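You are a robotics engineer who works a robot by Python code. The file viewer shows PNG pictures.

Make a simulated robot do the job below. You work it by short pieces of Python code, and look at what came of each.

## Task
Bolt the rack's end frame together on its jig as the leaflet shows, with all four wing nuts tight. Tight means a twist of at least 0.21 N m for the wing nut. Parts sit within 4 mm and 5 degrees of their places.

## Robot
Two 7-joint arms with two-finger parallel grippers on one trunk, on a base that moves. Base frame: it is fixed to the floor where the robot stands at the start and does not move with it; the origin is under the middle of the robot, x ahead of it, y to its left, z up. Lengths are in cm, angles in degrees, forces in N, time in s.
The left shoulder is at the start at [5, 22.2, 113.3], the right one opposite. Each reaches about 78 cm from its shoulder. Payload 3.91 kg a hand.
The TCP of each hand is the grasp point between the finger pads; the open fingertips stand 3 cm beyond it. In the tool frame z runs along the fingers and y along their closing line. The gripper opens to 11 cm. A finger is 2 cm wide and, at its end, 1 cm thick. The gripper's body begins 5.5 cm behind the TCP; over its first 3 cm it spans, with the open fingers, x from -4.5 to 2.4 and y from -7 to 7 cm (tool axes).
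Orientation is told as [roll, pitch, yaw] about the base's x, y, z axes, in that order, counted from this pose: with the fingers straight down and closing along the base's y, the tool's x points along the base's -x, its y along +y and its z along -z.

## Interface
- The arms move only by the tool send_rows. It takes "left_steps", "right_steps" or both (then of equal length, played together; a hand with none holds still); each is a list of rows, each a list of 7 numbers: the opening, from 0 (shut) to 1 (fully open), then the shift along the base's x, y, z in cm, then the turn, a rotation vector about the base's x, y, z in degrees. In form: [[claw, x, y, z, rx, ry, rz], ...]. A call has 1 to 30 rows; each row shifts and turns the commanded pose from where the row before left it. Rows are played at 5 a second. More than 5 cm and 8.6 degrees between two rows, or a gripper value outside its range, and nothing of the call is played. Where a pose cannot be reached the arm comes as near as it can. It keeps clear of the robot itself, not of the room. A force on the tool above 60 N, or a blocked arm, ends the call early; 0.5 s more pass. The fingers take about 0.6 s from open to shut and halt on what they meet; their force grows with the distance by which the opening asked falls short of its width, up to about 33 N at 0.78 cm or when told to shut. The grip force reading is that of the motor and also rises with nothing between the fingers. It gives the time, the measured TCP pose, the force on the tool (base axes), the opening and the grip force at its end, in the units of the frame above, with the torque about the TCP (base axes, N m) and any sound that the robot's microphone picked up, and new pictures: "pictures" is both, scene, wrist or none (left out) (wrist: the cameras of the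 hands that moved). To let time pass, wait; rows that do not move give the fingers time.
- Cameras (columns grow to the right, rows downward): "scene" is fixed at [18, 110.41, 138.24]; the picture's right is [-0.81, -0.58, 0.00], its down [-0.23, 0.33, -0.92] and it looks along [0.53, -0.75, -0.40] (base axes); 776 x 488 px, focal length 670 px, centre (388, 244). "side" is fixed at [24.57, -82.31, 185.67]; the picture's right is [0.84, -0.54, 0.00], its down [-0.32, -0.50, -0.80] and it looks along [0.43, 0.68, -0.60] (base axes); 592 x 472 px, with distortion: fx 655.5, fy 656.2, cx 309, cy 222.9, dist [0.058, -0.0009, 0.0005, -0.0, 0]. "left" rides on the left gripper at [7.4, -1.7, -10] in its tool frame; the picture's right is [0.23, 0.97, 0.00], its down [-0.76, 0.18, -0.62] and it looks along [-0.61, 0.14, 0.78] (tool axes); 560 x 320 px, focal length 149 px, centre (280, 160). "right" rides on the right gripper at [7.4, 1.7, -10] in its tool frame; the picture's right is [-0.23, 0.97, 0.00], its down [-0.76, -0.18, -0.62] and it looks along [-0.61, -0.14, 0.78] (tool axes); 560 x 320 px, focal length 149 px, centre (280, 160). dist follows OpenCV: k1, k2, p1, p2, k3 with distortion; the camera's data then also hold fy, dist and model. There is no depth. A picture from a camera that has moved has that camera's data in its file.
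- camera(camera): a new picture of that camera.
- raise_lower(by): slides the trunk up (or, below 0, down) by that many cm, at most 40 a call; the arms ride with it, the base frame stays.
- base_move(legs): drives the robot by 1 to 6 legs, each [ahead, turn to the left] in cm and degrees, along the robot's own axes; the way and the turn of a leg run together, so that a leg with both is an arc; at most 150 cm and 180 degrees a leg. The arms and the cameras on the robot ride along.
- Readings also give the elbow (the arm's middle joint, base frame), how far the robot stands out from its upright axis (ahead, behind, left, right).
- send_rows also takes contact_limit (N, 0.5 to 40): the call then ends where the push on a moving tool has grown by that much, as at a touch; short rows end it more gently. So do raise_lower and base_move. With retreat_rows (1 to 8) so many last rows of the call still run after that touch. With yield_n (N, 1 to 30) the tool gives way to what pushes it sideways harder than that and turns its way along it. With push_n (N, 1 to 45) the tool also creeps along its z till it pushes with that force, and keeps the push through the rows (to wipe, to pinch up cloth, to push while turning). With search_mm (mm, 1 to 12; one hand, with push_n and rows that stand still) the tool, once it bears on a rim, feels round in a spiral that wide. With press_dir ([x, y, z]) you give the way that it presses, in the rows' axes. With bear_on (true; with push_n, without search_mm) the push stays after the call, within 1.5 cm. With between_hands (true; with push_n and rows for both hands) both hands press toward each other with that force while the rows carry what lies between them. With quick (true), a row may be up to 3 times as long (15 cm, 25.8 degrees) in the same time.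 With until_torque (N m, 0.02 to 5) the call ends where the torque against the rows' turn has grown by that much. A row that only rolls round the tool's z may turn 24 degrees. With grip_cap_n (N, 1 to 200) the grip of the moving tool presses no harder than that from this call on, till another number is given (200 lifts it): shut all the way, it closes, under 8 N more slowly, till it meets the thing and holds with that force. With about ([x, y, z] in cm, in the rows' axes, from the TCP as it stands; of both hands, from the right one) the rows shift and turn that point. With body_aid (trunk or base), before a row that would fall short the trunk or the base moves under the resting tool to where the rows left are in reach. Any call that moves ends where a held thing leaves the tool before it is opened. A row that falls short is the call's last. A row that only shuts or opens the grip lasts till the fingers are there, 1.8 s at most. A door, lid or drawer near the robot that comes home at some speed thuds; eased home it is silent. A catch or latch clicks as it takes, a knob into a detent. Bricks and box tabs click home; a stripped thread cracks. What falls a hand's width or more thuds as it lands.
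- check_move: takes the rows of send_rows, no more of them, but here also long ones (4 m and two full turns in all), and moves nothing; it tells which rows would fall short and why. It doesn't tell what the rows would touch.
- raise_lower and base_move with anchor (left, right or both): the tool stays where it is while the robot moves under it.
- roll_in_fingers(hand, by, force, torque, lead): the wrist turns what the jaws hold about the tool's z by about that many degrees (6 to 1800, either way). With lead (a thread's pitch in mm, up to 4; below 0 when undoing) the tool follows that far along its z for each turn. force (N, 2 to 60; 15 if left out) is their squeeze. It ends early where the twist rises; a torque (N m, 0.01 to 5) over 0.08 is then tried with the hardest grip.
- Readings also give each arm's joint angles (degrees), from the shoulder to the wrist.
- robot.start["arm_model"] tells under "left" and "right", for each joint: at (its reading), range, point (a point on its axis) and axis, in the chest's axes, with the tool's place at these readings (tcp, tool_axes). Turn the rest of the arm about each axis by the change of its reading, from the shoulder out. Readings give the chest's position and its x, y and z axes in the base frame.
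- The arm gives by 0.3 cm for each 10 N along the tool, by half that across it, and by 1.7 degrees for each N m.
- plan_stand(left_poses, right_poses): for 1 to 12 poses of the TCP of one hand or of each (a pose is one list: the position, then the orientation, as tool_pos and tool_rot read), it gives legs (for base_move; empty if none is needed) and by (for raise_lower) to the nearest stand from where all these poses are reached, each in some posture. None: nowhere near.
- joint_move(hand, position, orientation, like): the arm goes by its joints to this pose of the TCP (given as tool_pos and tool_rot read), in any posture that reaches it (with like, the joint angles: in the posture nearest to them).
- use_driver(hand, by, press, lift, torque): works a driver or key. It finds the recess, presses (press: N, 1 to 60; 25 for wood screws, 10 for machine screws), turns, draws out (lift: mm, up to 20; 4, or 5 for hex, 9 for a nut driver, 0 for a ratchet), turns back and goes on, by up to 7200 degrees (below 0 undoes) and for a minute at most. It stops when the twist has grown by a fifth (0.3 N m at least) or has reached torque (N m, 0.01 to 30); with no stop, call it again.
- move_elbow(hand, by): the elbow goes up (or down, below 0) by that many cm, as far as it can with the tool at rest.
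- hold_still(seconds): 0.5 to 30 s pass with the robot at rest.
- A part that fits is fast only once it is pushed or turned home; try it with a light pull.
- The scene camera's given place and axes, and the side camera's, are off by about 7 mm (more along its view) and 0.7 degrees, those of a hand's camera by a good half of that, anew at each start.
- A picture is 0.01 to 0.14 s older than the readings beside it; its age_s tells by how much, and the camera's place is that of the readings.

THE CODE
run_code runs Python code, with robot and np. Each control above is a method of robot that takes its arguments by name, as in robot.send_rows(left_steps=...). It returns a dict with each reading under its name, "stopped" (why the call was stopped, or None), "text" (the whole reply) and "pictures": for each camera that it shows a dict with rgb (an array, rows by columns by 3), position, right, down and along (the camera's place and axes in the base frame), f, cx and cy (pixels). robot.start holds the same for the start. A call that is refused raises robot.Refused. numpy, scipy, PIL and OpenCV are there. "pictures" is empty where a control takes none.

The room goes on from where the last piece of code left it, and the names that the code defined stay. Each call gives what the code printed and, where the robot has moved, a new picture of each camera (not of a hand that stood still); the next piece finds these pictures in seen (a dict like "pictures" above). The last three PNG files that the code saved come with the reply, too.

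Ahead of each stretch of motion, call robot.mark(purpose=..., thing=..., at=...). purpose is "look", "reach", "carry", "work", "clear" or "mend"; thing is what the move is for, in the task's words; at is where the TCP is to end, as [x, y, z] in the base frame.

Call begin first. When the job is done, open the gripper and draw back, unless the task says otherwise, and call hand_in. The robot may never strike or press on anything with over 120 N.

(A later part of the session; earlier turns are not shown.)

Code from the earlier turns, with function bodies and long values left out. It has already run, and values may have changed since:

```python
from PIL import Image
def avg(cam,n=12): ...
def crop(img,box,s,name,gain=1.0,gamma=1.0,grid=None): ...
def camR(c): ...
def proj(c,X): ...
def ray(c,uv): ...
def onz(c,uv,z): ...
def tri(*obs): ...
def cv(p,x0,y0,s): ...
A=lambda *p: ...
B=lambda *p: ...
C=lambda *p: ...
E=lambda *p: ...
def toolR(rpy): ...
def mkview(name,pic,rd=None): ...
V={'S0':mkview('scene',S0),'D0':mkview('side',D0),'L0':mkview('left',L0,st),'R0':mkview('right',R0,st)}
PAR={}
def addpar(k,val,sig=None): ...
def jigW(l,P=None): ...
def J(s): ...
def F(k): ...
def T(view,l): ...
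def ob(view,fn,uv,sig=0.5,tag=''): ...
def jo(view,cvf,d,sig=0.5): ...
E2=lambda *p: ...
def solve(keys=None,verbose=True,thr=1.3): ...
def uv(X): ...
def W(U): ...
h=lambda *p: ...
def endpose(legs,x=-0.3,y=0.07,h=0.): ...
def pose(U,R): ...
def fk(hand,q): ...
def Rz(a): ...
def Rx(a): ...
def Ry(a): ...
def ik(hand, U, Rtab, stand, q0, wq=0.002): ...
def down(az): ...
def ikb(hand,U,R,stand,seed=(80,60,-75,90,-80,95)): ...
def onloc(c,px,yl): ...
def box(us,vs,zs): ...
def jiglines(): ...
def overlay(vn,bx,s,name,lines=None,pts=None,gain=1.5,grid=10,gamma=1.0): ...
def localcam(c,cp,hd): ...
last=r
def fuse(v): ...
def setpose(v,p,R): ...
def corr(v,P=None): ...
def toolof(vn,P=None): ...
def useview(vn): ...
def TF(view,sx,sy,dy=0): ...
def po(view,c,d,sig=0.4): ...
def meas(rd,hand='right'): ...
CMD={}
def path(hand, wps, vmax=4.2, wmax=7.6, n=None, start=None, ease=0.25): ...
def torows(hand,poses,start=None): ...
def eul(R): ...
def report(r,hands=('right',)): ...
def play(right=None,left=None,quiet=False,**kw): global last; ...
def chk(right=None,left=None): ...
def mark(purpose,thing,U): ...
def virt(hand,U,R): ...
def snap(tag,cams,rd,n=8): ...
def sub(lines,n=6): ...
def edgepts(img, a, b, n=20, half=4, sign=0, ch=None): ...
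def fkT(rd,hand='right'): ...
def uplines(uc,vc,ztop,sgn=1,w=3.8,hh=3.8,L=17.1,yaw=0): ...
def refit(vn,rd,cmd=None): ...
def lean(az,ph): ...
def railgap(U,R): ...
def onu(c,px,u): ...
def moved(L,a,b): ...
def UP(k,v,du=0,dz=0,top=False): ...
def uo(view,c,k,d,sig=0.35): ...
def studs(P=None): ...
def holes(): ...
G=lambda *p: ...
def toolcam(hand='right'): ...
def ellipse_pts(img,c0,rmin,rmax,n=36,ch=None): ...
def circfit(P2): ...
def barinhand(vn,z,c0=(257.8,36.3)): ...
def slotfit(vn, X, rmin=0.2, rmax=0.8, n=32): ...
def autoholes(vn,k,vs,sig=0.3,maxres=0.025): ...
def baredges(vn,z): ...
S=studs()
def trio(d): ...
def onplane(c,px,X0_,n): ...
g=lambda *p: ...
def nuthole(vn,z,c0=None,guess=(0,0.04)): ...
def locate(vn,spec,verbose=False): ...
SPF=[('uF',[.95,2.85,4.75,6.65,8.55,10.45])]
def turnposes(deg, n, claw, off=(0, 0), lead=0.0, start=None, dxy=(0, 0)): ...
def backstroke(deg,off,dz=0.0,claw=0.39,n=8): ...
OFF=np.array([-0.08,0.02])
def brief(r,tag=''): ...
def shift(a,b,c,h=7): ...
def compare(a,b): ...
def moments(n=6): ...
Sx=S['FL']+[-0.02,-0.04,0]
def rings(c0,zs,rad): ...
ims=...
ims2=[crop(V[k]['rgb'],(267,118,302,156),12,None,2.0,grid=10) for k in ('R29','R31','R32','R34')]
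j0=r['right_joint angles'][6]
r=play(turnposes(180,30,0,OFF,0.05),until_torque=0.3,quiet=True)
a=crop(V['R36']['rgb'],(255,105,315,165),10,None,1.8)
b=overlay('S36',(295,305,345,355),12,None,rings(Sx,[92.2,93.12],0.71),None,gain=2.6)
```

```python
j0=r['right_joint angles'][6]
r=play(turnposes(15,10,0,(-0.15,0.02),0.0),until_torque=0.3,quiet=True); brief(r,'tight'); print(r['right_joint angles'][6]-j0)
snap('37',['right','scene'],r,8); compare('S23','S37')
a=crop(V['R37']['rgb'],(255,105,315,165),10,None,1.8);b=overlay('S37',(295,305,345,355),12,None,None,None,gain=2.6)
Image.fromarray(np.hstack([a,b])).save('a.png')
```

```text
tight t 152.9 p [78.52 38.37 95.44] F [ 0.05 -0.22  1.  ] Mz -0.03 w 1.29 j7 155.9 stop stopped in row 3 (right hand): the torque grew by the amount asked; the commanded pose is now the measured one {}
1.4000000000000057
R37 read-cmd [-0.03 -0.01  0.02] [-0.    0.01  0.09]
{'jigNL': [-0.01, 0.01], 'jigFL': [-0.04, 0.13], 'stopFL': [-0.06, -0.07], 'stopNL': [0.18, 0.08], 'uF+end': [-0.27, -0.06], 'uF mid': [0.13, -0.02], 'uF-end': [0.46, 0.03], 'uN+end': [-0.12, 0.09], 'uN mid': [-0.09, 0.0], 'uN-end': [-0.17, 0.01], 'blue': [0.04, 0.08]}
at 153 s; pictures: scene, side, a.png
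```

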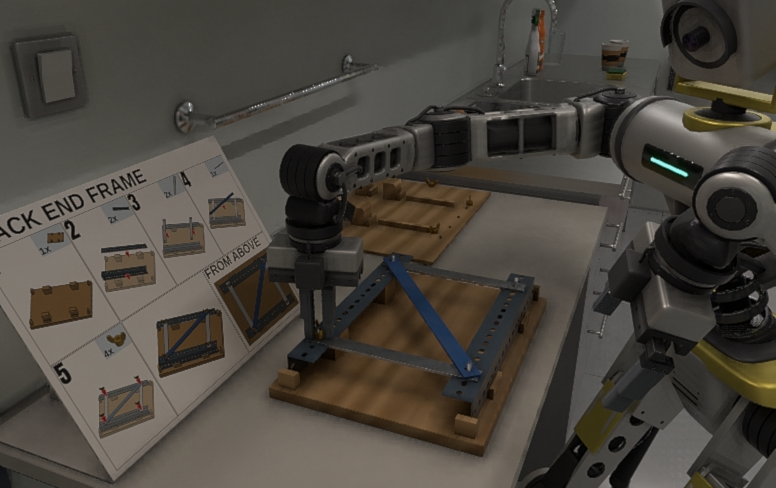

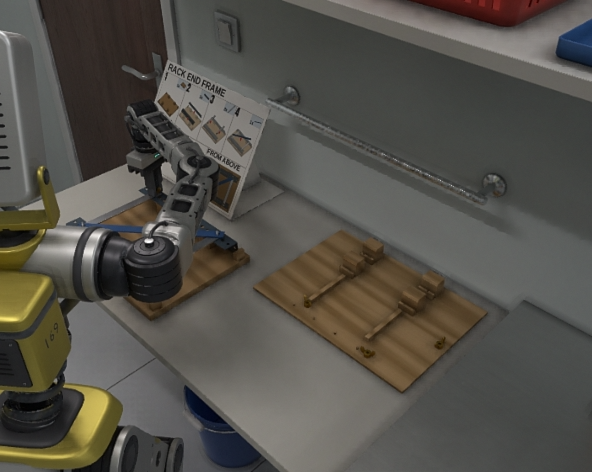

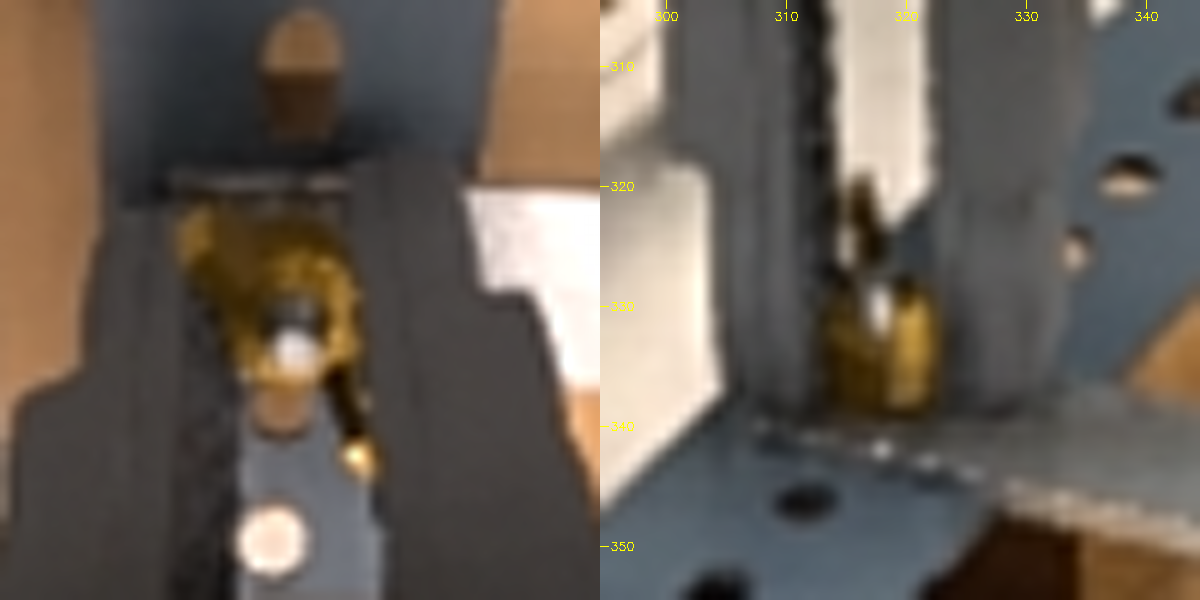

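```python
j0=r['right_joint angles'][6]
r=play(turnposes(14,7,0,(-0.15,0.02),0.0),until_torque=0.4,quiet=True); brief(r,'tight'); print(r['right_joint angles'][6]-j0); print(r['text'][-250:])
snap('38',['right','scene'],r,8); compare('S23','S38')
a=crop(V['R38']['rgb'],(255,105,315,165),10,None,1.8);b=overlay('S38',(295,305,345,355),12,None,None,None,gain=2.6)
Image.fromarray(np.hstack([a,b])).save('a.png')
```

```text
tight t 154.7 p [78.5  38.38 95.44] F [0.43 0.52 1.  ] Mz 0.11 w 1.31 j7 161.4 stop stopped in row 4 (right hand): the torque grew by the amount asked; the commanded pose is now the measured one {}
5.5
, 29.3, 58.0, 29.3]
chest position: [28.74, 13.49, 113.03]
chest axes: [[0.6387, 0.7695, -0.0001], [-0.7695, 0.6387, 0.0], [0.0, 0.0, 1.0]]
stopped in row 4 (right hand): the torque grew by the amount asked; the commanded pose is now the measured one
R38 read-cmd [ 0.01 -0.06 -0.05] [-0.03 -0.04  0.01]
{'jigNL': [-0.08, 0.0], 'jigFL': [-0.05, 0.12], 'stopFL': [-0.05, -0.05], 'stopNL': [0.25, 0.09], 'uF+end': [-0.26, -0.07], 'uF mid': [0.14, -0.02], 'uF-end': [0.1, -0.09], 'uN+end': [-0.15, 0.08], 'uN mid': [-0.1, 0.01], 'uN-end': [-0.19, -0.03], 'blue': [0.02, 0.06]}
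at 155 s; pictures: scene, right, side, a.png
```

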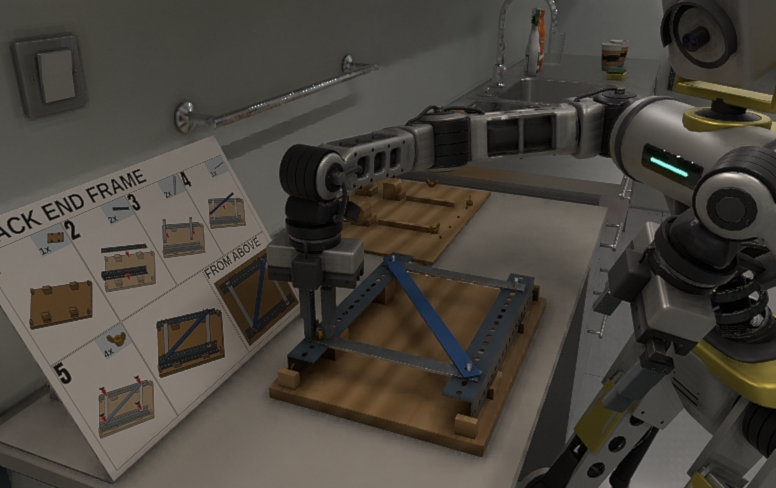

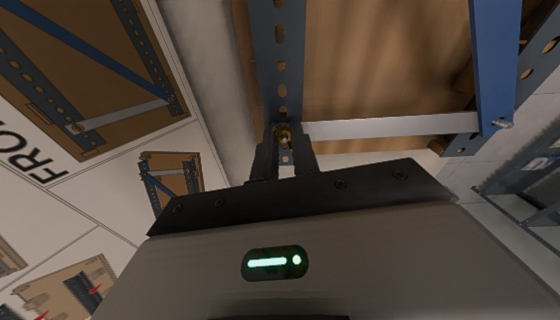

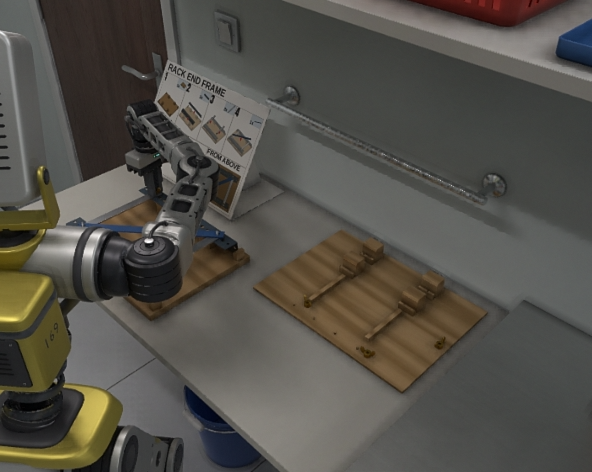

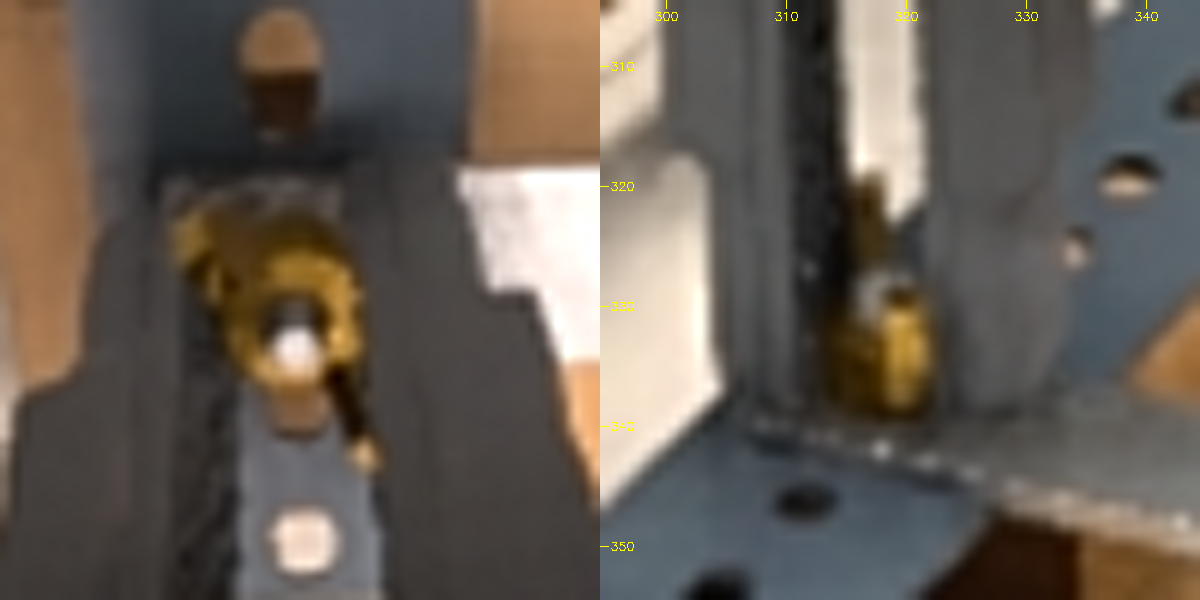

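```python
pl_,Rl_=CMD['left'][:2]
lp=np.array([pl_+Rl_@np.array([x,y,z]) for x,y,z in [(sx,sy*7.2,z) for sx in(-1,1) for sy in(-1,1) for z in (3,0,-5)]+[(x,y,z) for x in(-4.5,2.4) for y in(-7,7) for z in(-5.5,-10)]])
print(np.c_[np.linalg.norm(lp[:,:2]-S['NL'][:2],axis=1),lp[:,2]].round(1).tolist())
p0,R0_,_=CMD['right']; p0=p0.copy()
def camaz(R): return np.degrees(np.arctan2(R[1,0],R[0,0]))
a0=camaz(R0_); print(a0)
mark('clear','wing nut (first, tight)',p0)
r=play([(p0,R0_,0.25),(p0,R0_,0.3)],quiet=True)
RNn=down(103.4); GN=np.array([78.55,-31.80,89.95])
pr=path('right',[(p0+[0,0,2.6],R0_,0.3),([78.4,32,99.8],down(a0+18),0.28),([78.4,2,99.5],down(10),0.24),([78.5,-27,95.5],down(92),0.22),(GN+[0,0,2.6],RNn,0.22)],vmax=4.2,wmax=8.3)
chk(pr)
mark('reach','wing nut (second)',GN)
r=play(pr)
snap('39',['right','scene','left','side'],r,8)
overlay('R39',(220,70,340,190),6,'a.png',None,[PAR[k] for k in PAR if k.startswith('p_n')],gain=1.3)
overlay('S39',(270,235,560,450),5,'b.png',None,holes(),gain=1.6)
x=nuthole('R39',4.95); compare('S23','S39')
```

```text
[[12.7, 104.0], [13.8, 106.6], [15.7, 111.1], [19.8, 99.2], [21.1, 101.9], [23.3, 106.4], [14.6, 103.4], [15.6, 106.1], [17.5, 110.6], [20.9, 98.7], [22.2, 101.4], [24.4, 105.8], [12.9, 112.5], [14.7, 116.6], [21.6, 108.0], [23.6, 112.0], [18.9, 110.5], [20.6, 114.6], [25.3, 106.0], [27.3, 110.0]]
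-80.20000000000002
25 every row is in reach
right t 160.9 pos [ 78.52 -31.7   92.65] cmd [ 78.55 -31.8   92.55] fk [ 78.39 -31.89  92.19] dR [ 0.34 -0.13 -0.2 ] 
   F [ 0.46 -1.13 -0.1 ] M [ 0.01 -0.02  0.04] w 2.45 gf 0.0 q [83.6, 128.0, -91.5, 106.1, -87.9, 82.5, -87.9] elb [ 50. -37. 115.] trunk [-37.3, 11.0]
   right joints allow a turn about the tool's z of : [260.0, -80.0]
R39 read-cmd [-0.06  0.03  0.02] [ 0.32 -0.03 -0.16]
L39 read-cmd [0.06 0.   0.14] [ 0.27  0.05 -0.12]
R39 nut hole in tool [-0.128, 0.052, 0.322] 0.011 [283.38 123.65]
{'jigNL': [-0.09, 0.01], 'jigFL': [-0.06, 0.0], 'stopFL': [-0.04, -0.05], 'stopNL': [0.25, 0.09], 'uF+end': [-0.16, -0.09], 'uF mid': [0.08, 0.01], 'uF-end': [-0.23, -0.1], 'uN+end': [-0.13, 0.08], 'uN mid': [-0.06, 0.02], 'uN-end': [-0.05, -0.01], 'blue': [0.02, 0.05]}
at 161 s; pictures: scene, right, side, a.png, b.png
```

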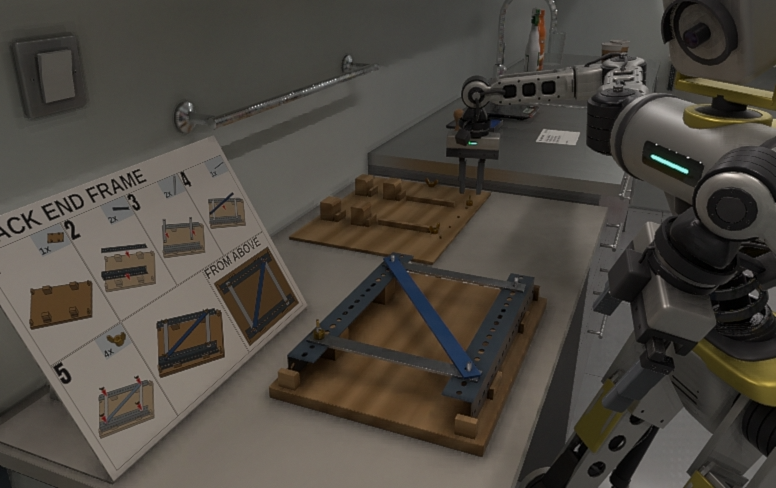

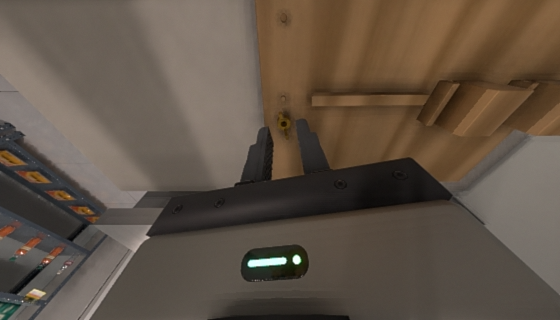

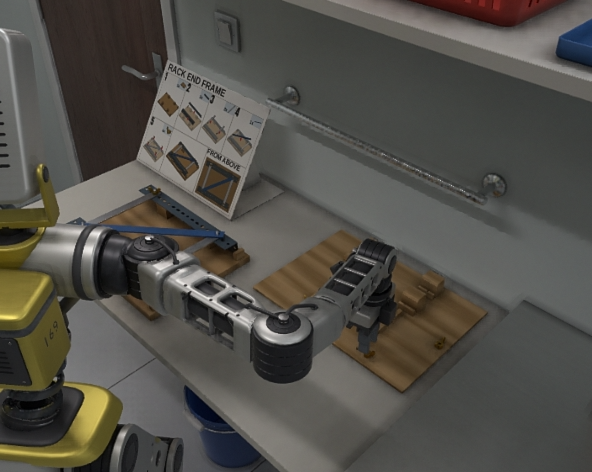

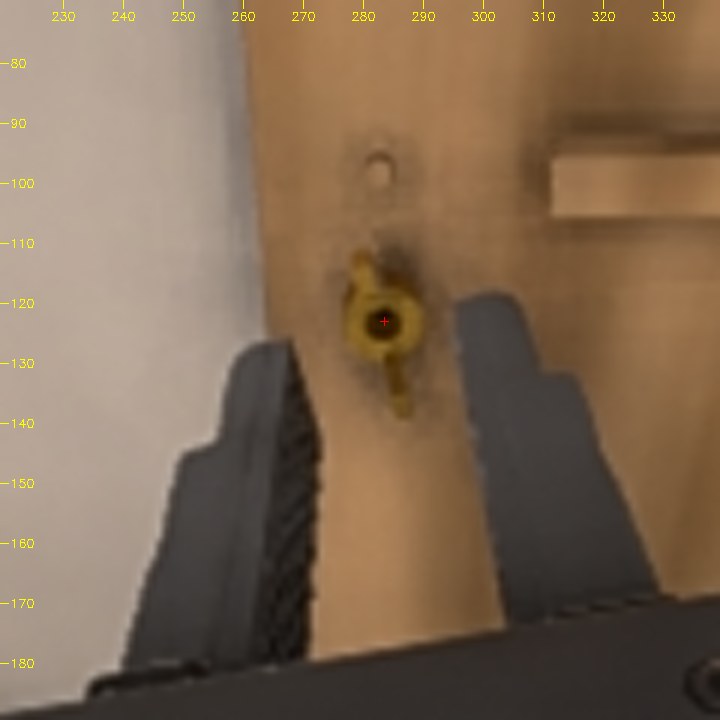

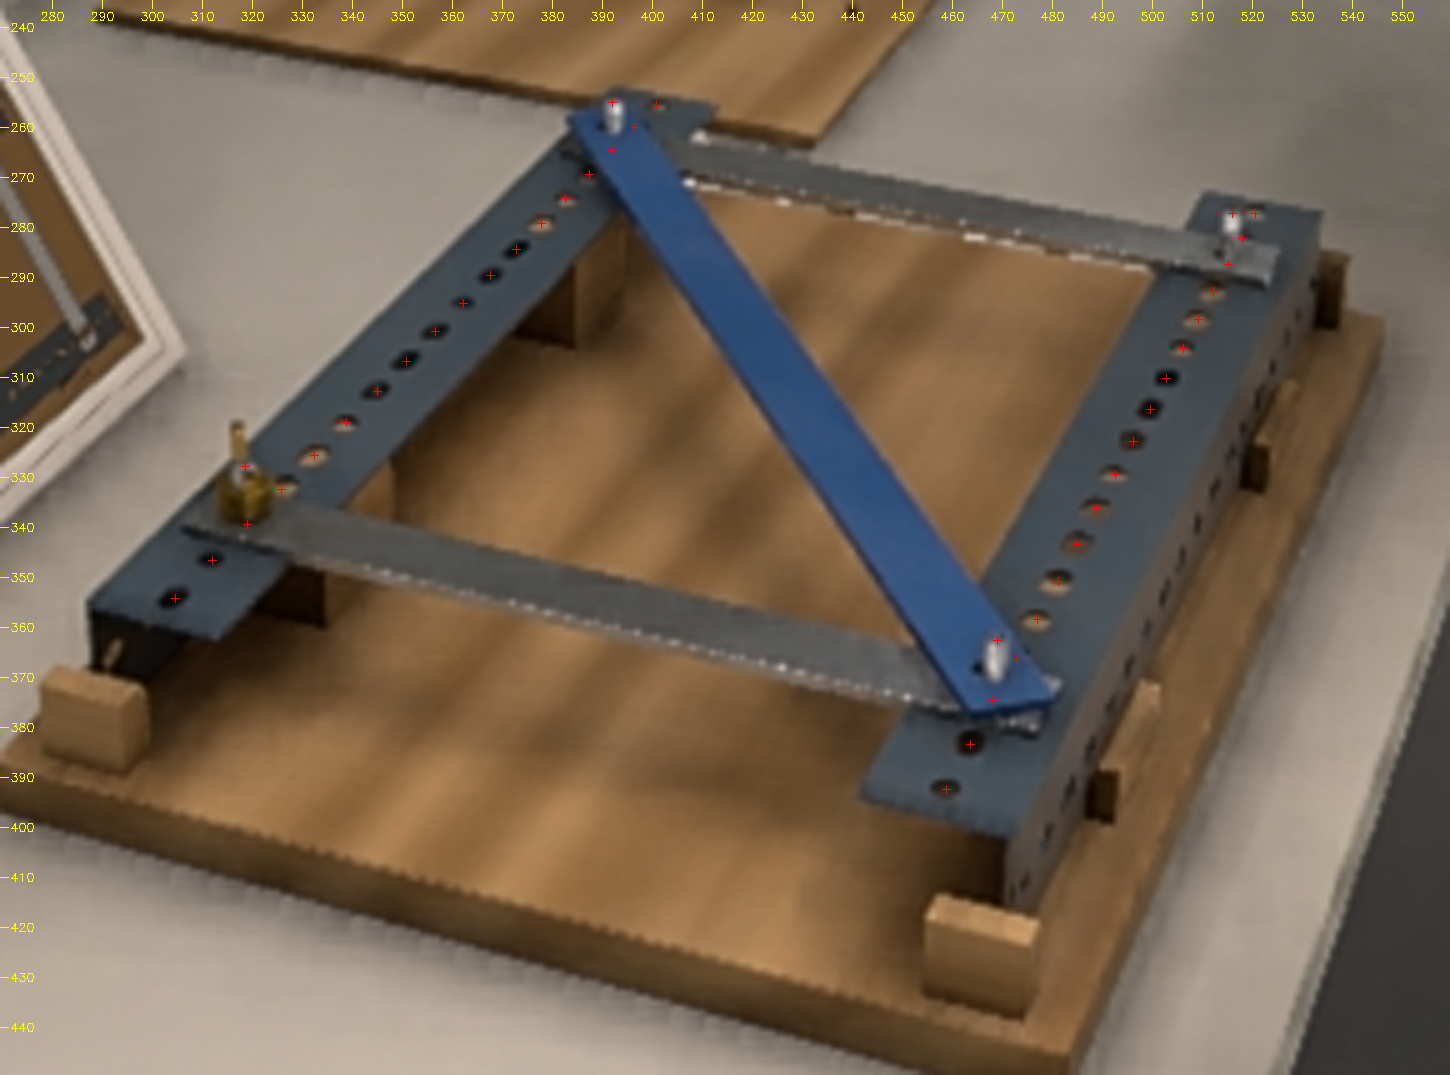

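```python
import inspect
from PIL import Image
for c in ['right','scene','side']:
    im=robot.camera(camera=c)['pictures'][c]['rgb']
    Image.fromarray(np.asarray(im).astype(np.uint8)).resize((im.shape[1]*2,im.shape[0]*2),Image.LANCZOS).save(f'cur_{c}.png')
print(last['text'])
```

```text
t: 160.9
left_tool_pos: [31.16, 52.21, 104.04]
left_tool_rot: [-19.7, -17.1, 32.6]
left_wrist_force: [0.1, -0.2, -0.9]
left_moment: [0.03, 0.02, 0.03]
left_grip_width: 11.0
left_grip_force: 0.1
left_joint angles: [88.7, 84.2, -69.6, 135.2, -69.2, 78.5, -148.0]
left_elbow: [-4.51, 54.03, 113.77]
right_tool_pos: [83.59, -13.52, 92.65]
right_tool_rot: [0.2, 0.3, -64.0]
right_wrist_force: [0.7, -1.0, -0.1]
right_moment: [0.01, -0.02, 0.04]
right_grip_width: 2.45
right_grip_force: 0.0
right_joint angles: [83.6, 128.0, -91.5, 106.1, -87.9, 82.5, -87.9]
right_elbow: [57.49, -25.13, 115.18]
right joints allow a turn about the tool's z of: [260.0, -80.0]
trunk travel left (down, up): [-37.3, 11.0]
robot x, y, heading: [28.87, 13.24, 50.3]
stands out: [35.2, 29.3, 58.0, 64.2]
chest position: [28.79, 13.49, 113.49]
chest axes: [[0.6387, 0.7695, 0.0], [-0.7695, 0.6387, 0.0001], [0.0001, -0.0001, 1.0]]
at 161 s; pictures: cur_right.png, cur_scene.png, cur_side.png
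```

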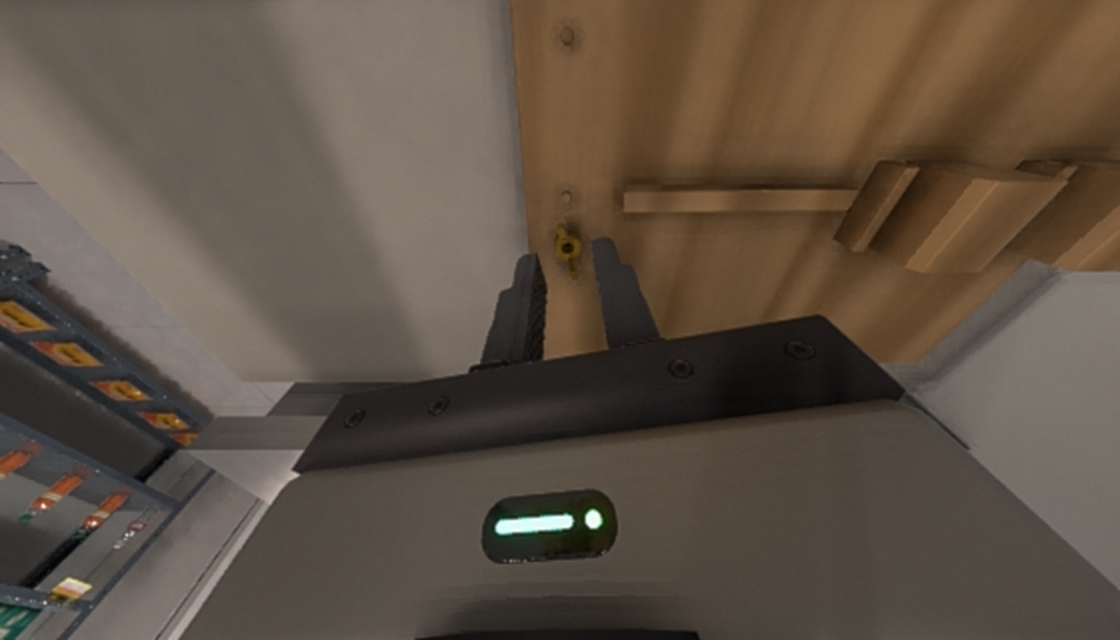

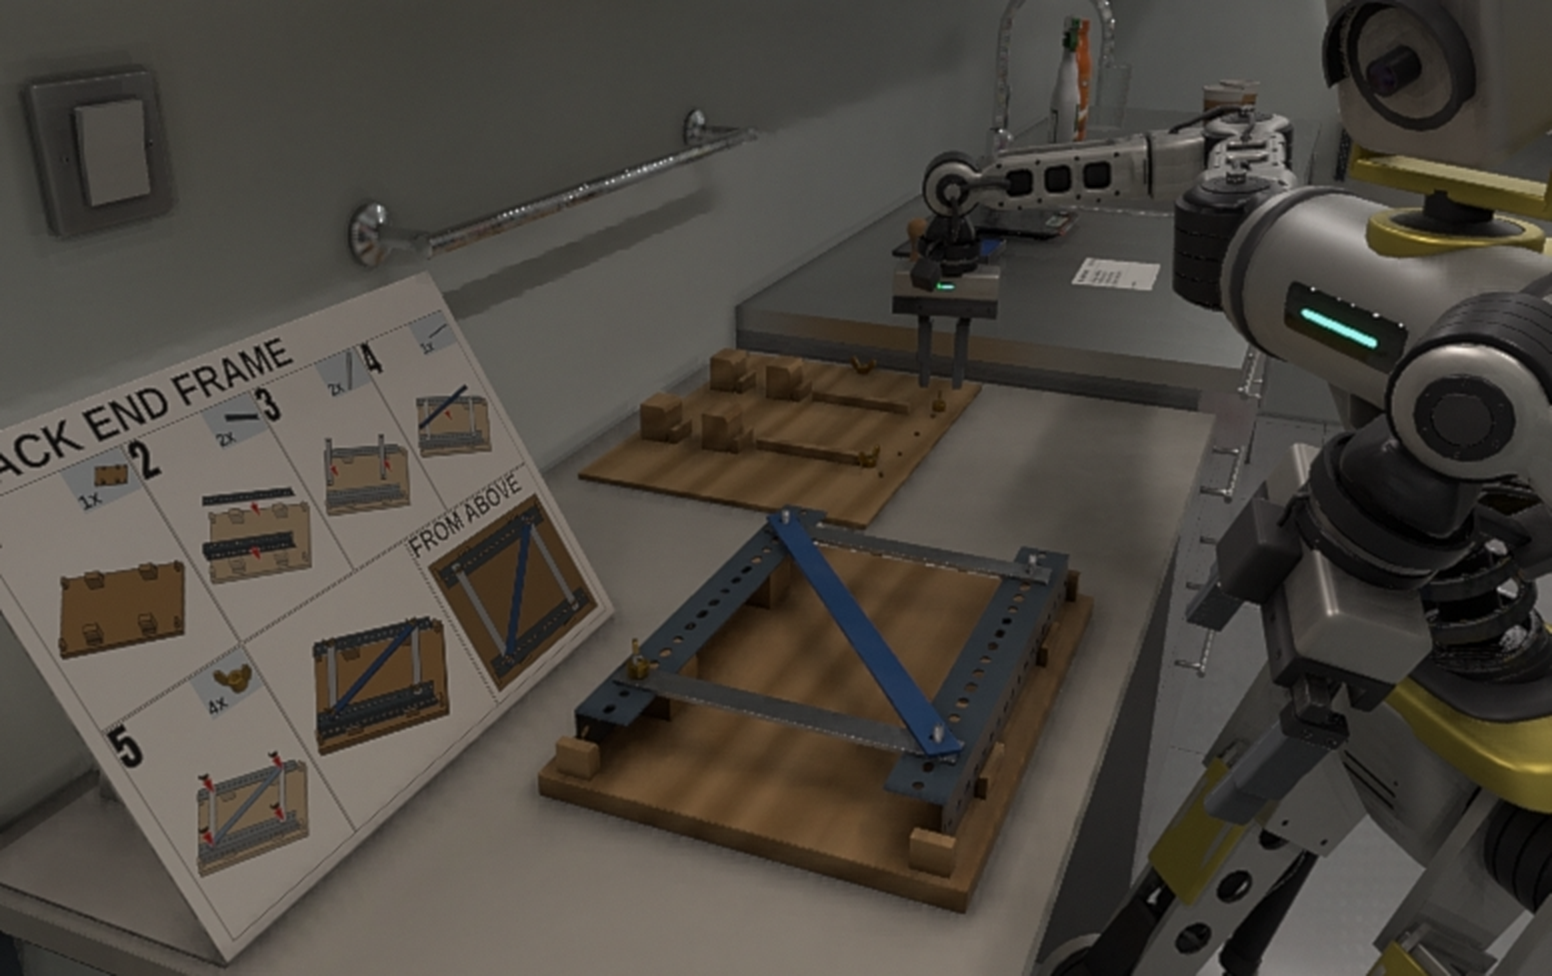

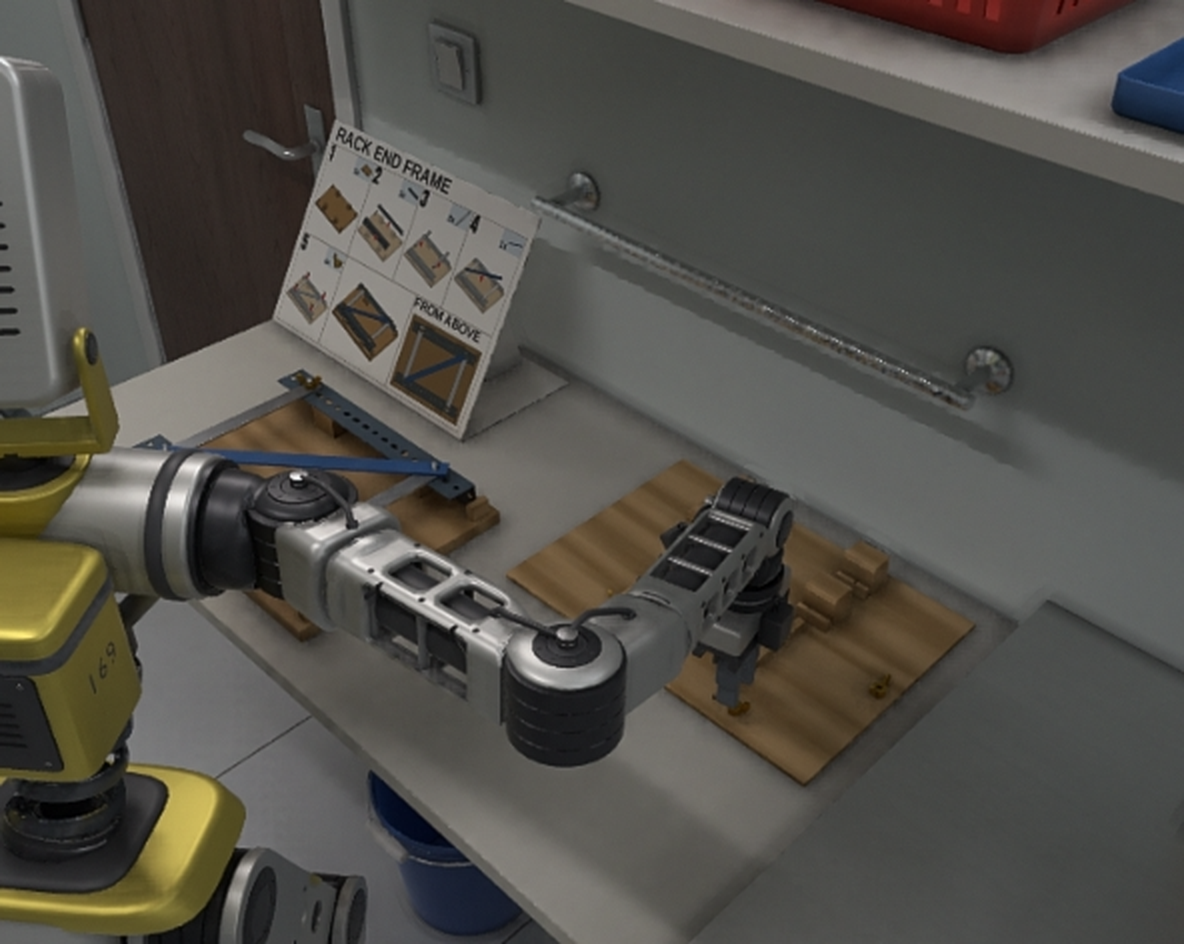

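```python
G=np.array(GN)+RNn@np.array([x[0]-0.05,x[1]-0.04,0]); G[2]=89.90
mark('reach','wing nut (second)',G)
ps=path('right',[(G,RNn,0.22)],vmax=1.0,n=4)+[(G,RNn,0.08),(G,RNn,0),(G,RNn,0)]
r=play(ps,quiet=True); brief(r,'grasp')
snap('40',['right'],r,6)
x2=nuthole('R40',2.3)
crop(V['R40']['rgb'],(240,100,330,170),10,'a.png',gain=1.8);
```

```text
grasp t 162.8 p [ 78.63 -31.9   90.  ] F [-0.07 -0.29  0.1 ] Mz -0.02 w 1.38 j7 -87.9 stop None {}
R40 read-cmd [-0.01  0.05 -0.02] [ 0.22  0.01 -0.13]
R40 nut hole in tool [0.013, 0.061, 0.31] 0.011 [283.74 134.55]
at 163 s; pictures: scene, right, side, a.png
```

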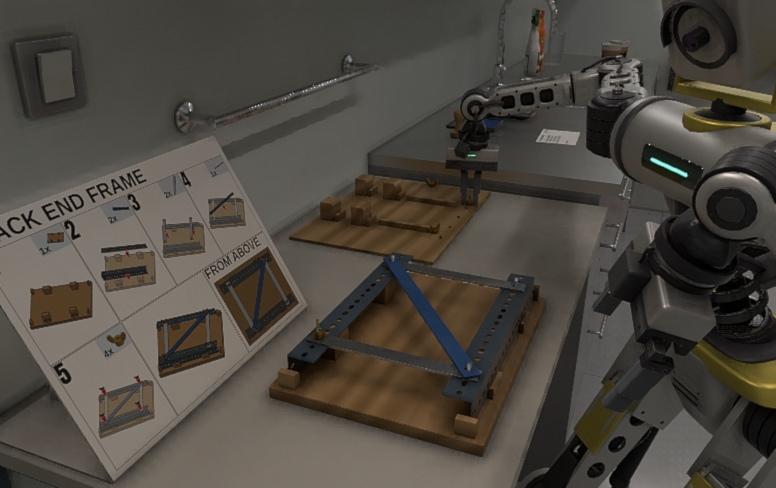

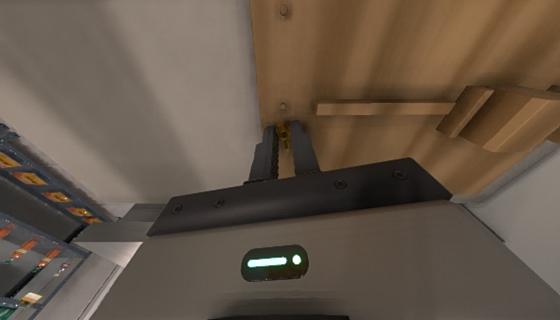

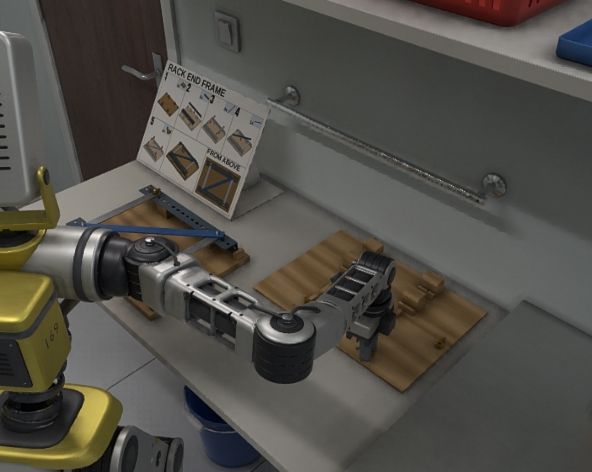

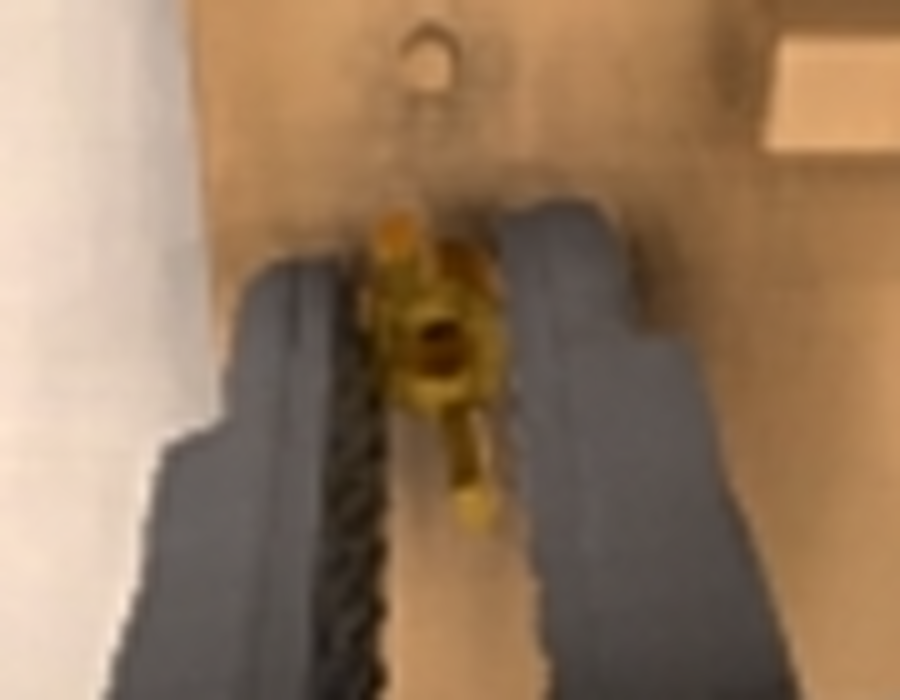

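```python
x2=nuthole('R40',2.38); off2=x2[:2].copy()
p0,R0_,_=CMD['right']
azE=276
RE=down(azE); HN=np.r_[S['NL'][:2],97.85]-RE@np.r_[off2,0]
print(HN)
wps=[(p0+[0,0,2.5],R0_,0),(np.array([77.5,-24,98.5]),down(125),0),(np.array([69,5,101.5]),down(190),0),(np.array([60,34,100.5]),down(262),0),(HN+[0,0,1.2],RE,0),(HN,RE,0)]
ps=path('right',wps)
print(len(ps))
sub=ps[1::2]+([ps[-1]] if len(ps)%2 else [])
low=[HN-[0,0,2.2],RE,0]
test=sub+[tuple(low)]+turnposes(320,10,0,off2,start=low)
print(len(test))
chk(test)
print(CMD['left'])
```

```text
R40 nut hole in tool [-0.031, 0.053, 0.312] 0.011 [283.74 134.55]
[58.37 38.5  97.85]
26
24
24 every row is in reach
[array([ 42.,  44., 104.]), array([[-0.9 , -0.23,  0.38],
       [-0.33,  0.92, -0.23],
       [-0.29, -0.33, -0.9 ]]), 1.0]
at 163 s; pictures: scene, side
```

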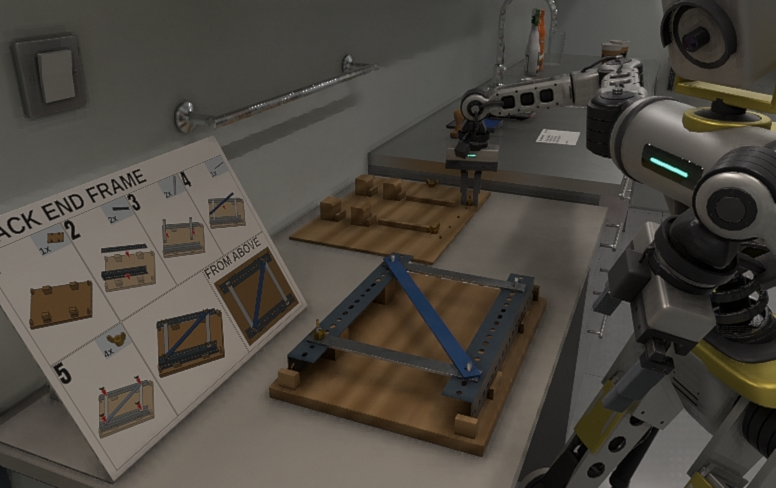

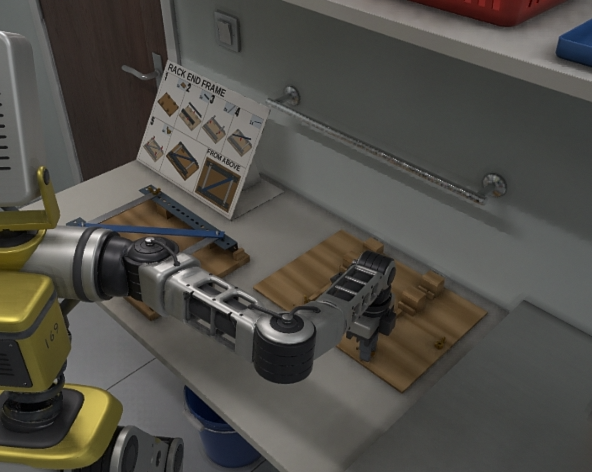

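```python
HN=np.r_[S['NL'][:2],97.45]-RE@np.r_[off2,0]
wps=[(p0+[0,0,2.5],R0_,0),(np.array([77.5,-24,98.5]),down(125),0),(np.array([69,5,101.5]),down(190),0),(np.array([60,34,100.5]),down(262),0),(HN+[0,0,1.2],RE,0),(HN,RE,0)]
ps=path('right',wps,n=28)
pl=path('left',[(CMD['left'][0]+[-3.8,4.7,0],Rz(10)@CMD['left'][1],1.0)],n=16)
pl=pl+[pl[-1]]*(len(ps)-len(pl))
chk(ps,pl)
mark('carry','wing nut (second)',HN)
r=play(ps,pl,quiet=True); brief(r,'hover')
print(r['right_joint angles'],r['left_joint angles'])
snap('41',['right','scene'],r,8)
x3=nuthole('R41',2.38)
SPNL=[('uN',[0.95,2.85,4.75,6.65,8.55])]
overlay('R41',(180,20,380,180),6,'a.png',pts=holes(),gain=1.8);
```

```text
28 every row is in reach
hover t 168.7 p [58.28 38.54 97.36] F [-0.31 -0.44  0.5 ] Mz 0.03 w 1.38 j7 -157.3 stop None {}
[90.9, -1.7, -84.6, 79.6, -89.9, 95.6, -157.3] [89.3, 95.6, -69.7, 132.7, -67.6, 79.8, -151.8]
R41 read-cmd [-0.13  0.01 -0.1 ] [-0.19  0.11  0.29]
R41 nut hole in tool [-0.09, 0.077, 0.259] 0.02 [284.11 135.02]
at 169 s; pictures: scene, right, left, side, a.png
```

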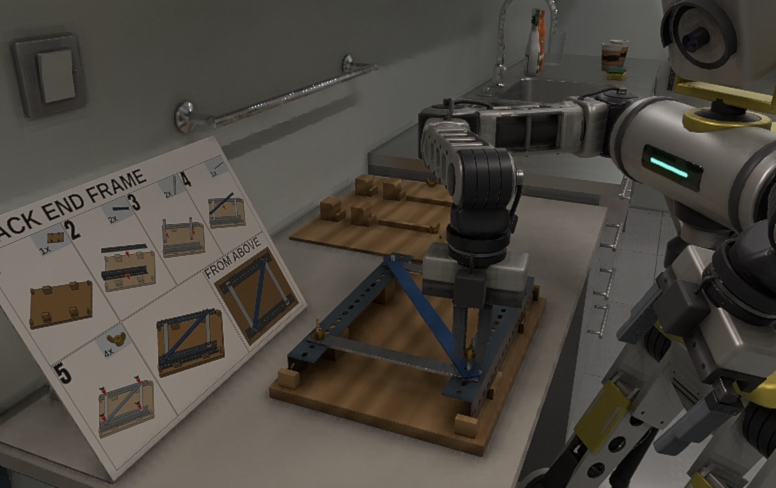

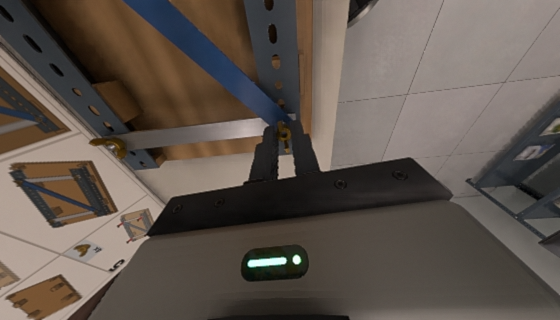

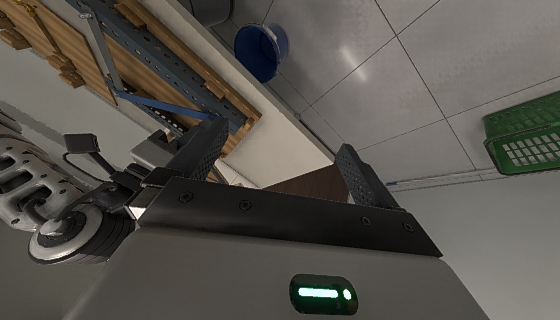

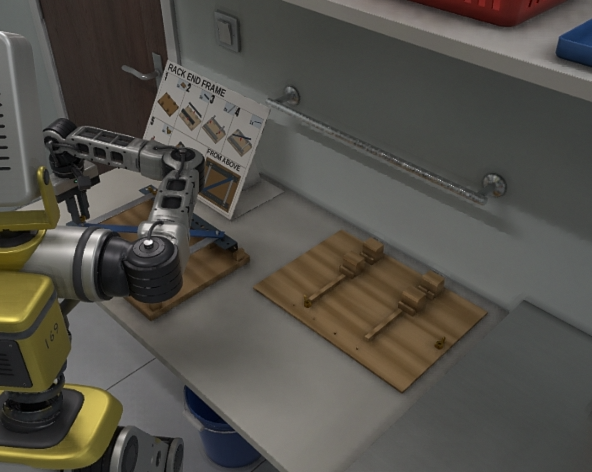

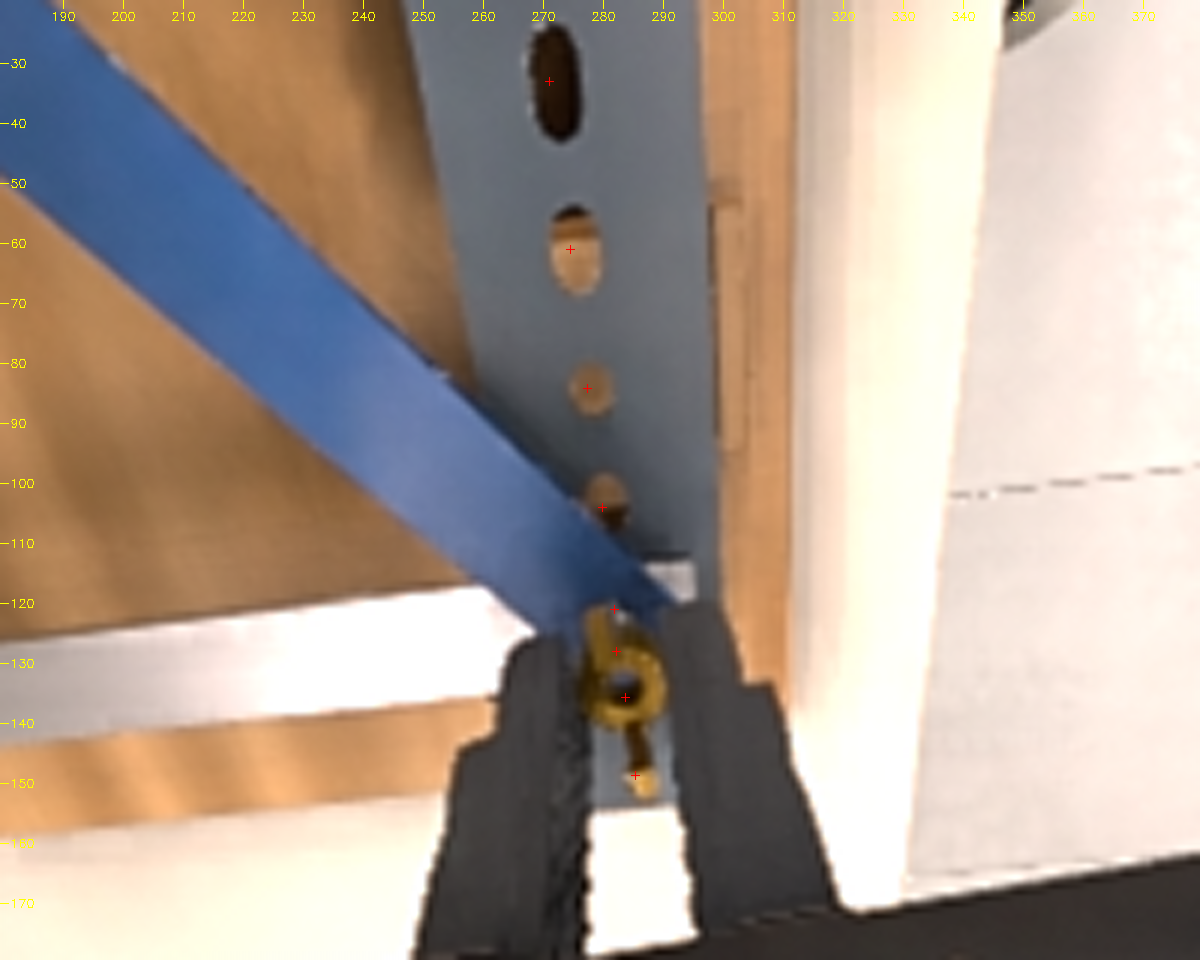

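```python
SPNL=[('uN',[4.75,6.65,8.55]),('uF',[2.85,4.75,6.65,8.55])]
p,R=locate('R41',SPNL,verbose=True)
print(p,camaz(R),R[:,2])
for o in (off2,x3[:2]):
    print('nut axis',p+R@np.r_[o,3.28],'stud',S['NL'])
print(meas(r)[0],CMD['right'][0])
overlay('R41',(0,0,380,200),4,'a.png',pts=holes(),gain=1.8);
crop(V['R41']['rgb'],(262,110,306,160),18,'b.png',gain=2.0,grid=5);
```

```text
R41 uN 4.75 [-0.09  0.05] 0.32 0.27 0.008 True
R41 uN 6.65 [-0.09  0.04] 0.35 0.2 0.009 True
R41 uN 8.55 [-0.07  0.03] 0.34 0.03 0.006 True
R41 uF 2.85 [-0.21  0.05] 0.33 0.28 0.01 True
R41 uF 4.75 [-0.19  0.04] 0.32 0.19 0.007 True
R41 uF 6.65 [-0.2   0.04] 0.36 0.01 0.009 True
R41 uF 8.55 [-0.2   0.04] 0.37 0.19 0.008 True
rms 0.08488561374376438

R41 slots used 7 ['rms 0.08488561374376438']
[58.32 38.46 97.43] -83.69458299815034 [-0. -0. -1.]
nut axis [58.26 38.48 94.15] stud [58.31 38.52 93.58]
nut axis [58.23 38.53 94.15] stud [58.31 38.52 93.58]
[58.28 38.54 97.36] [58.37 38.5  97.45]
at 169 s; pictures: a.png, b.png
```

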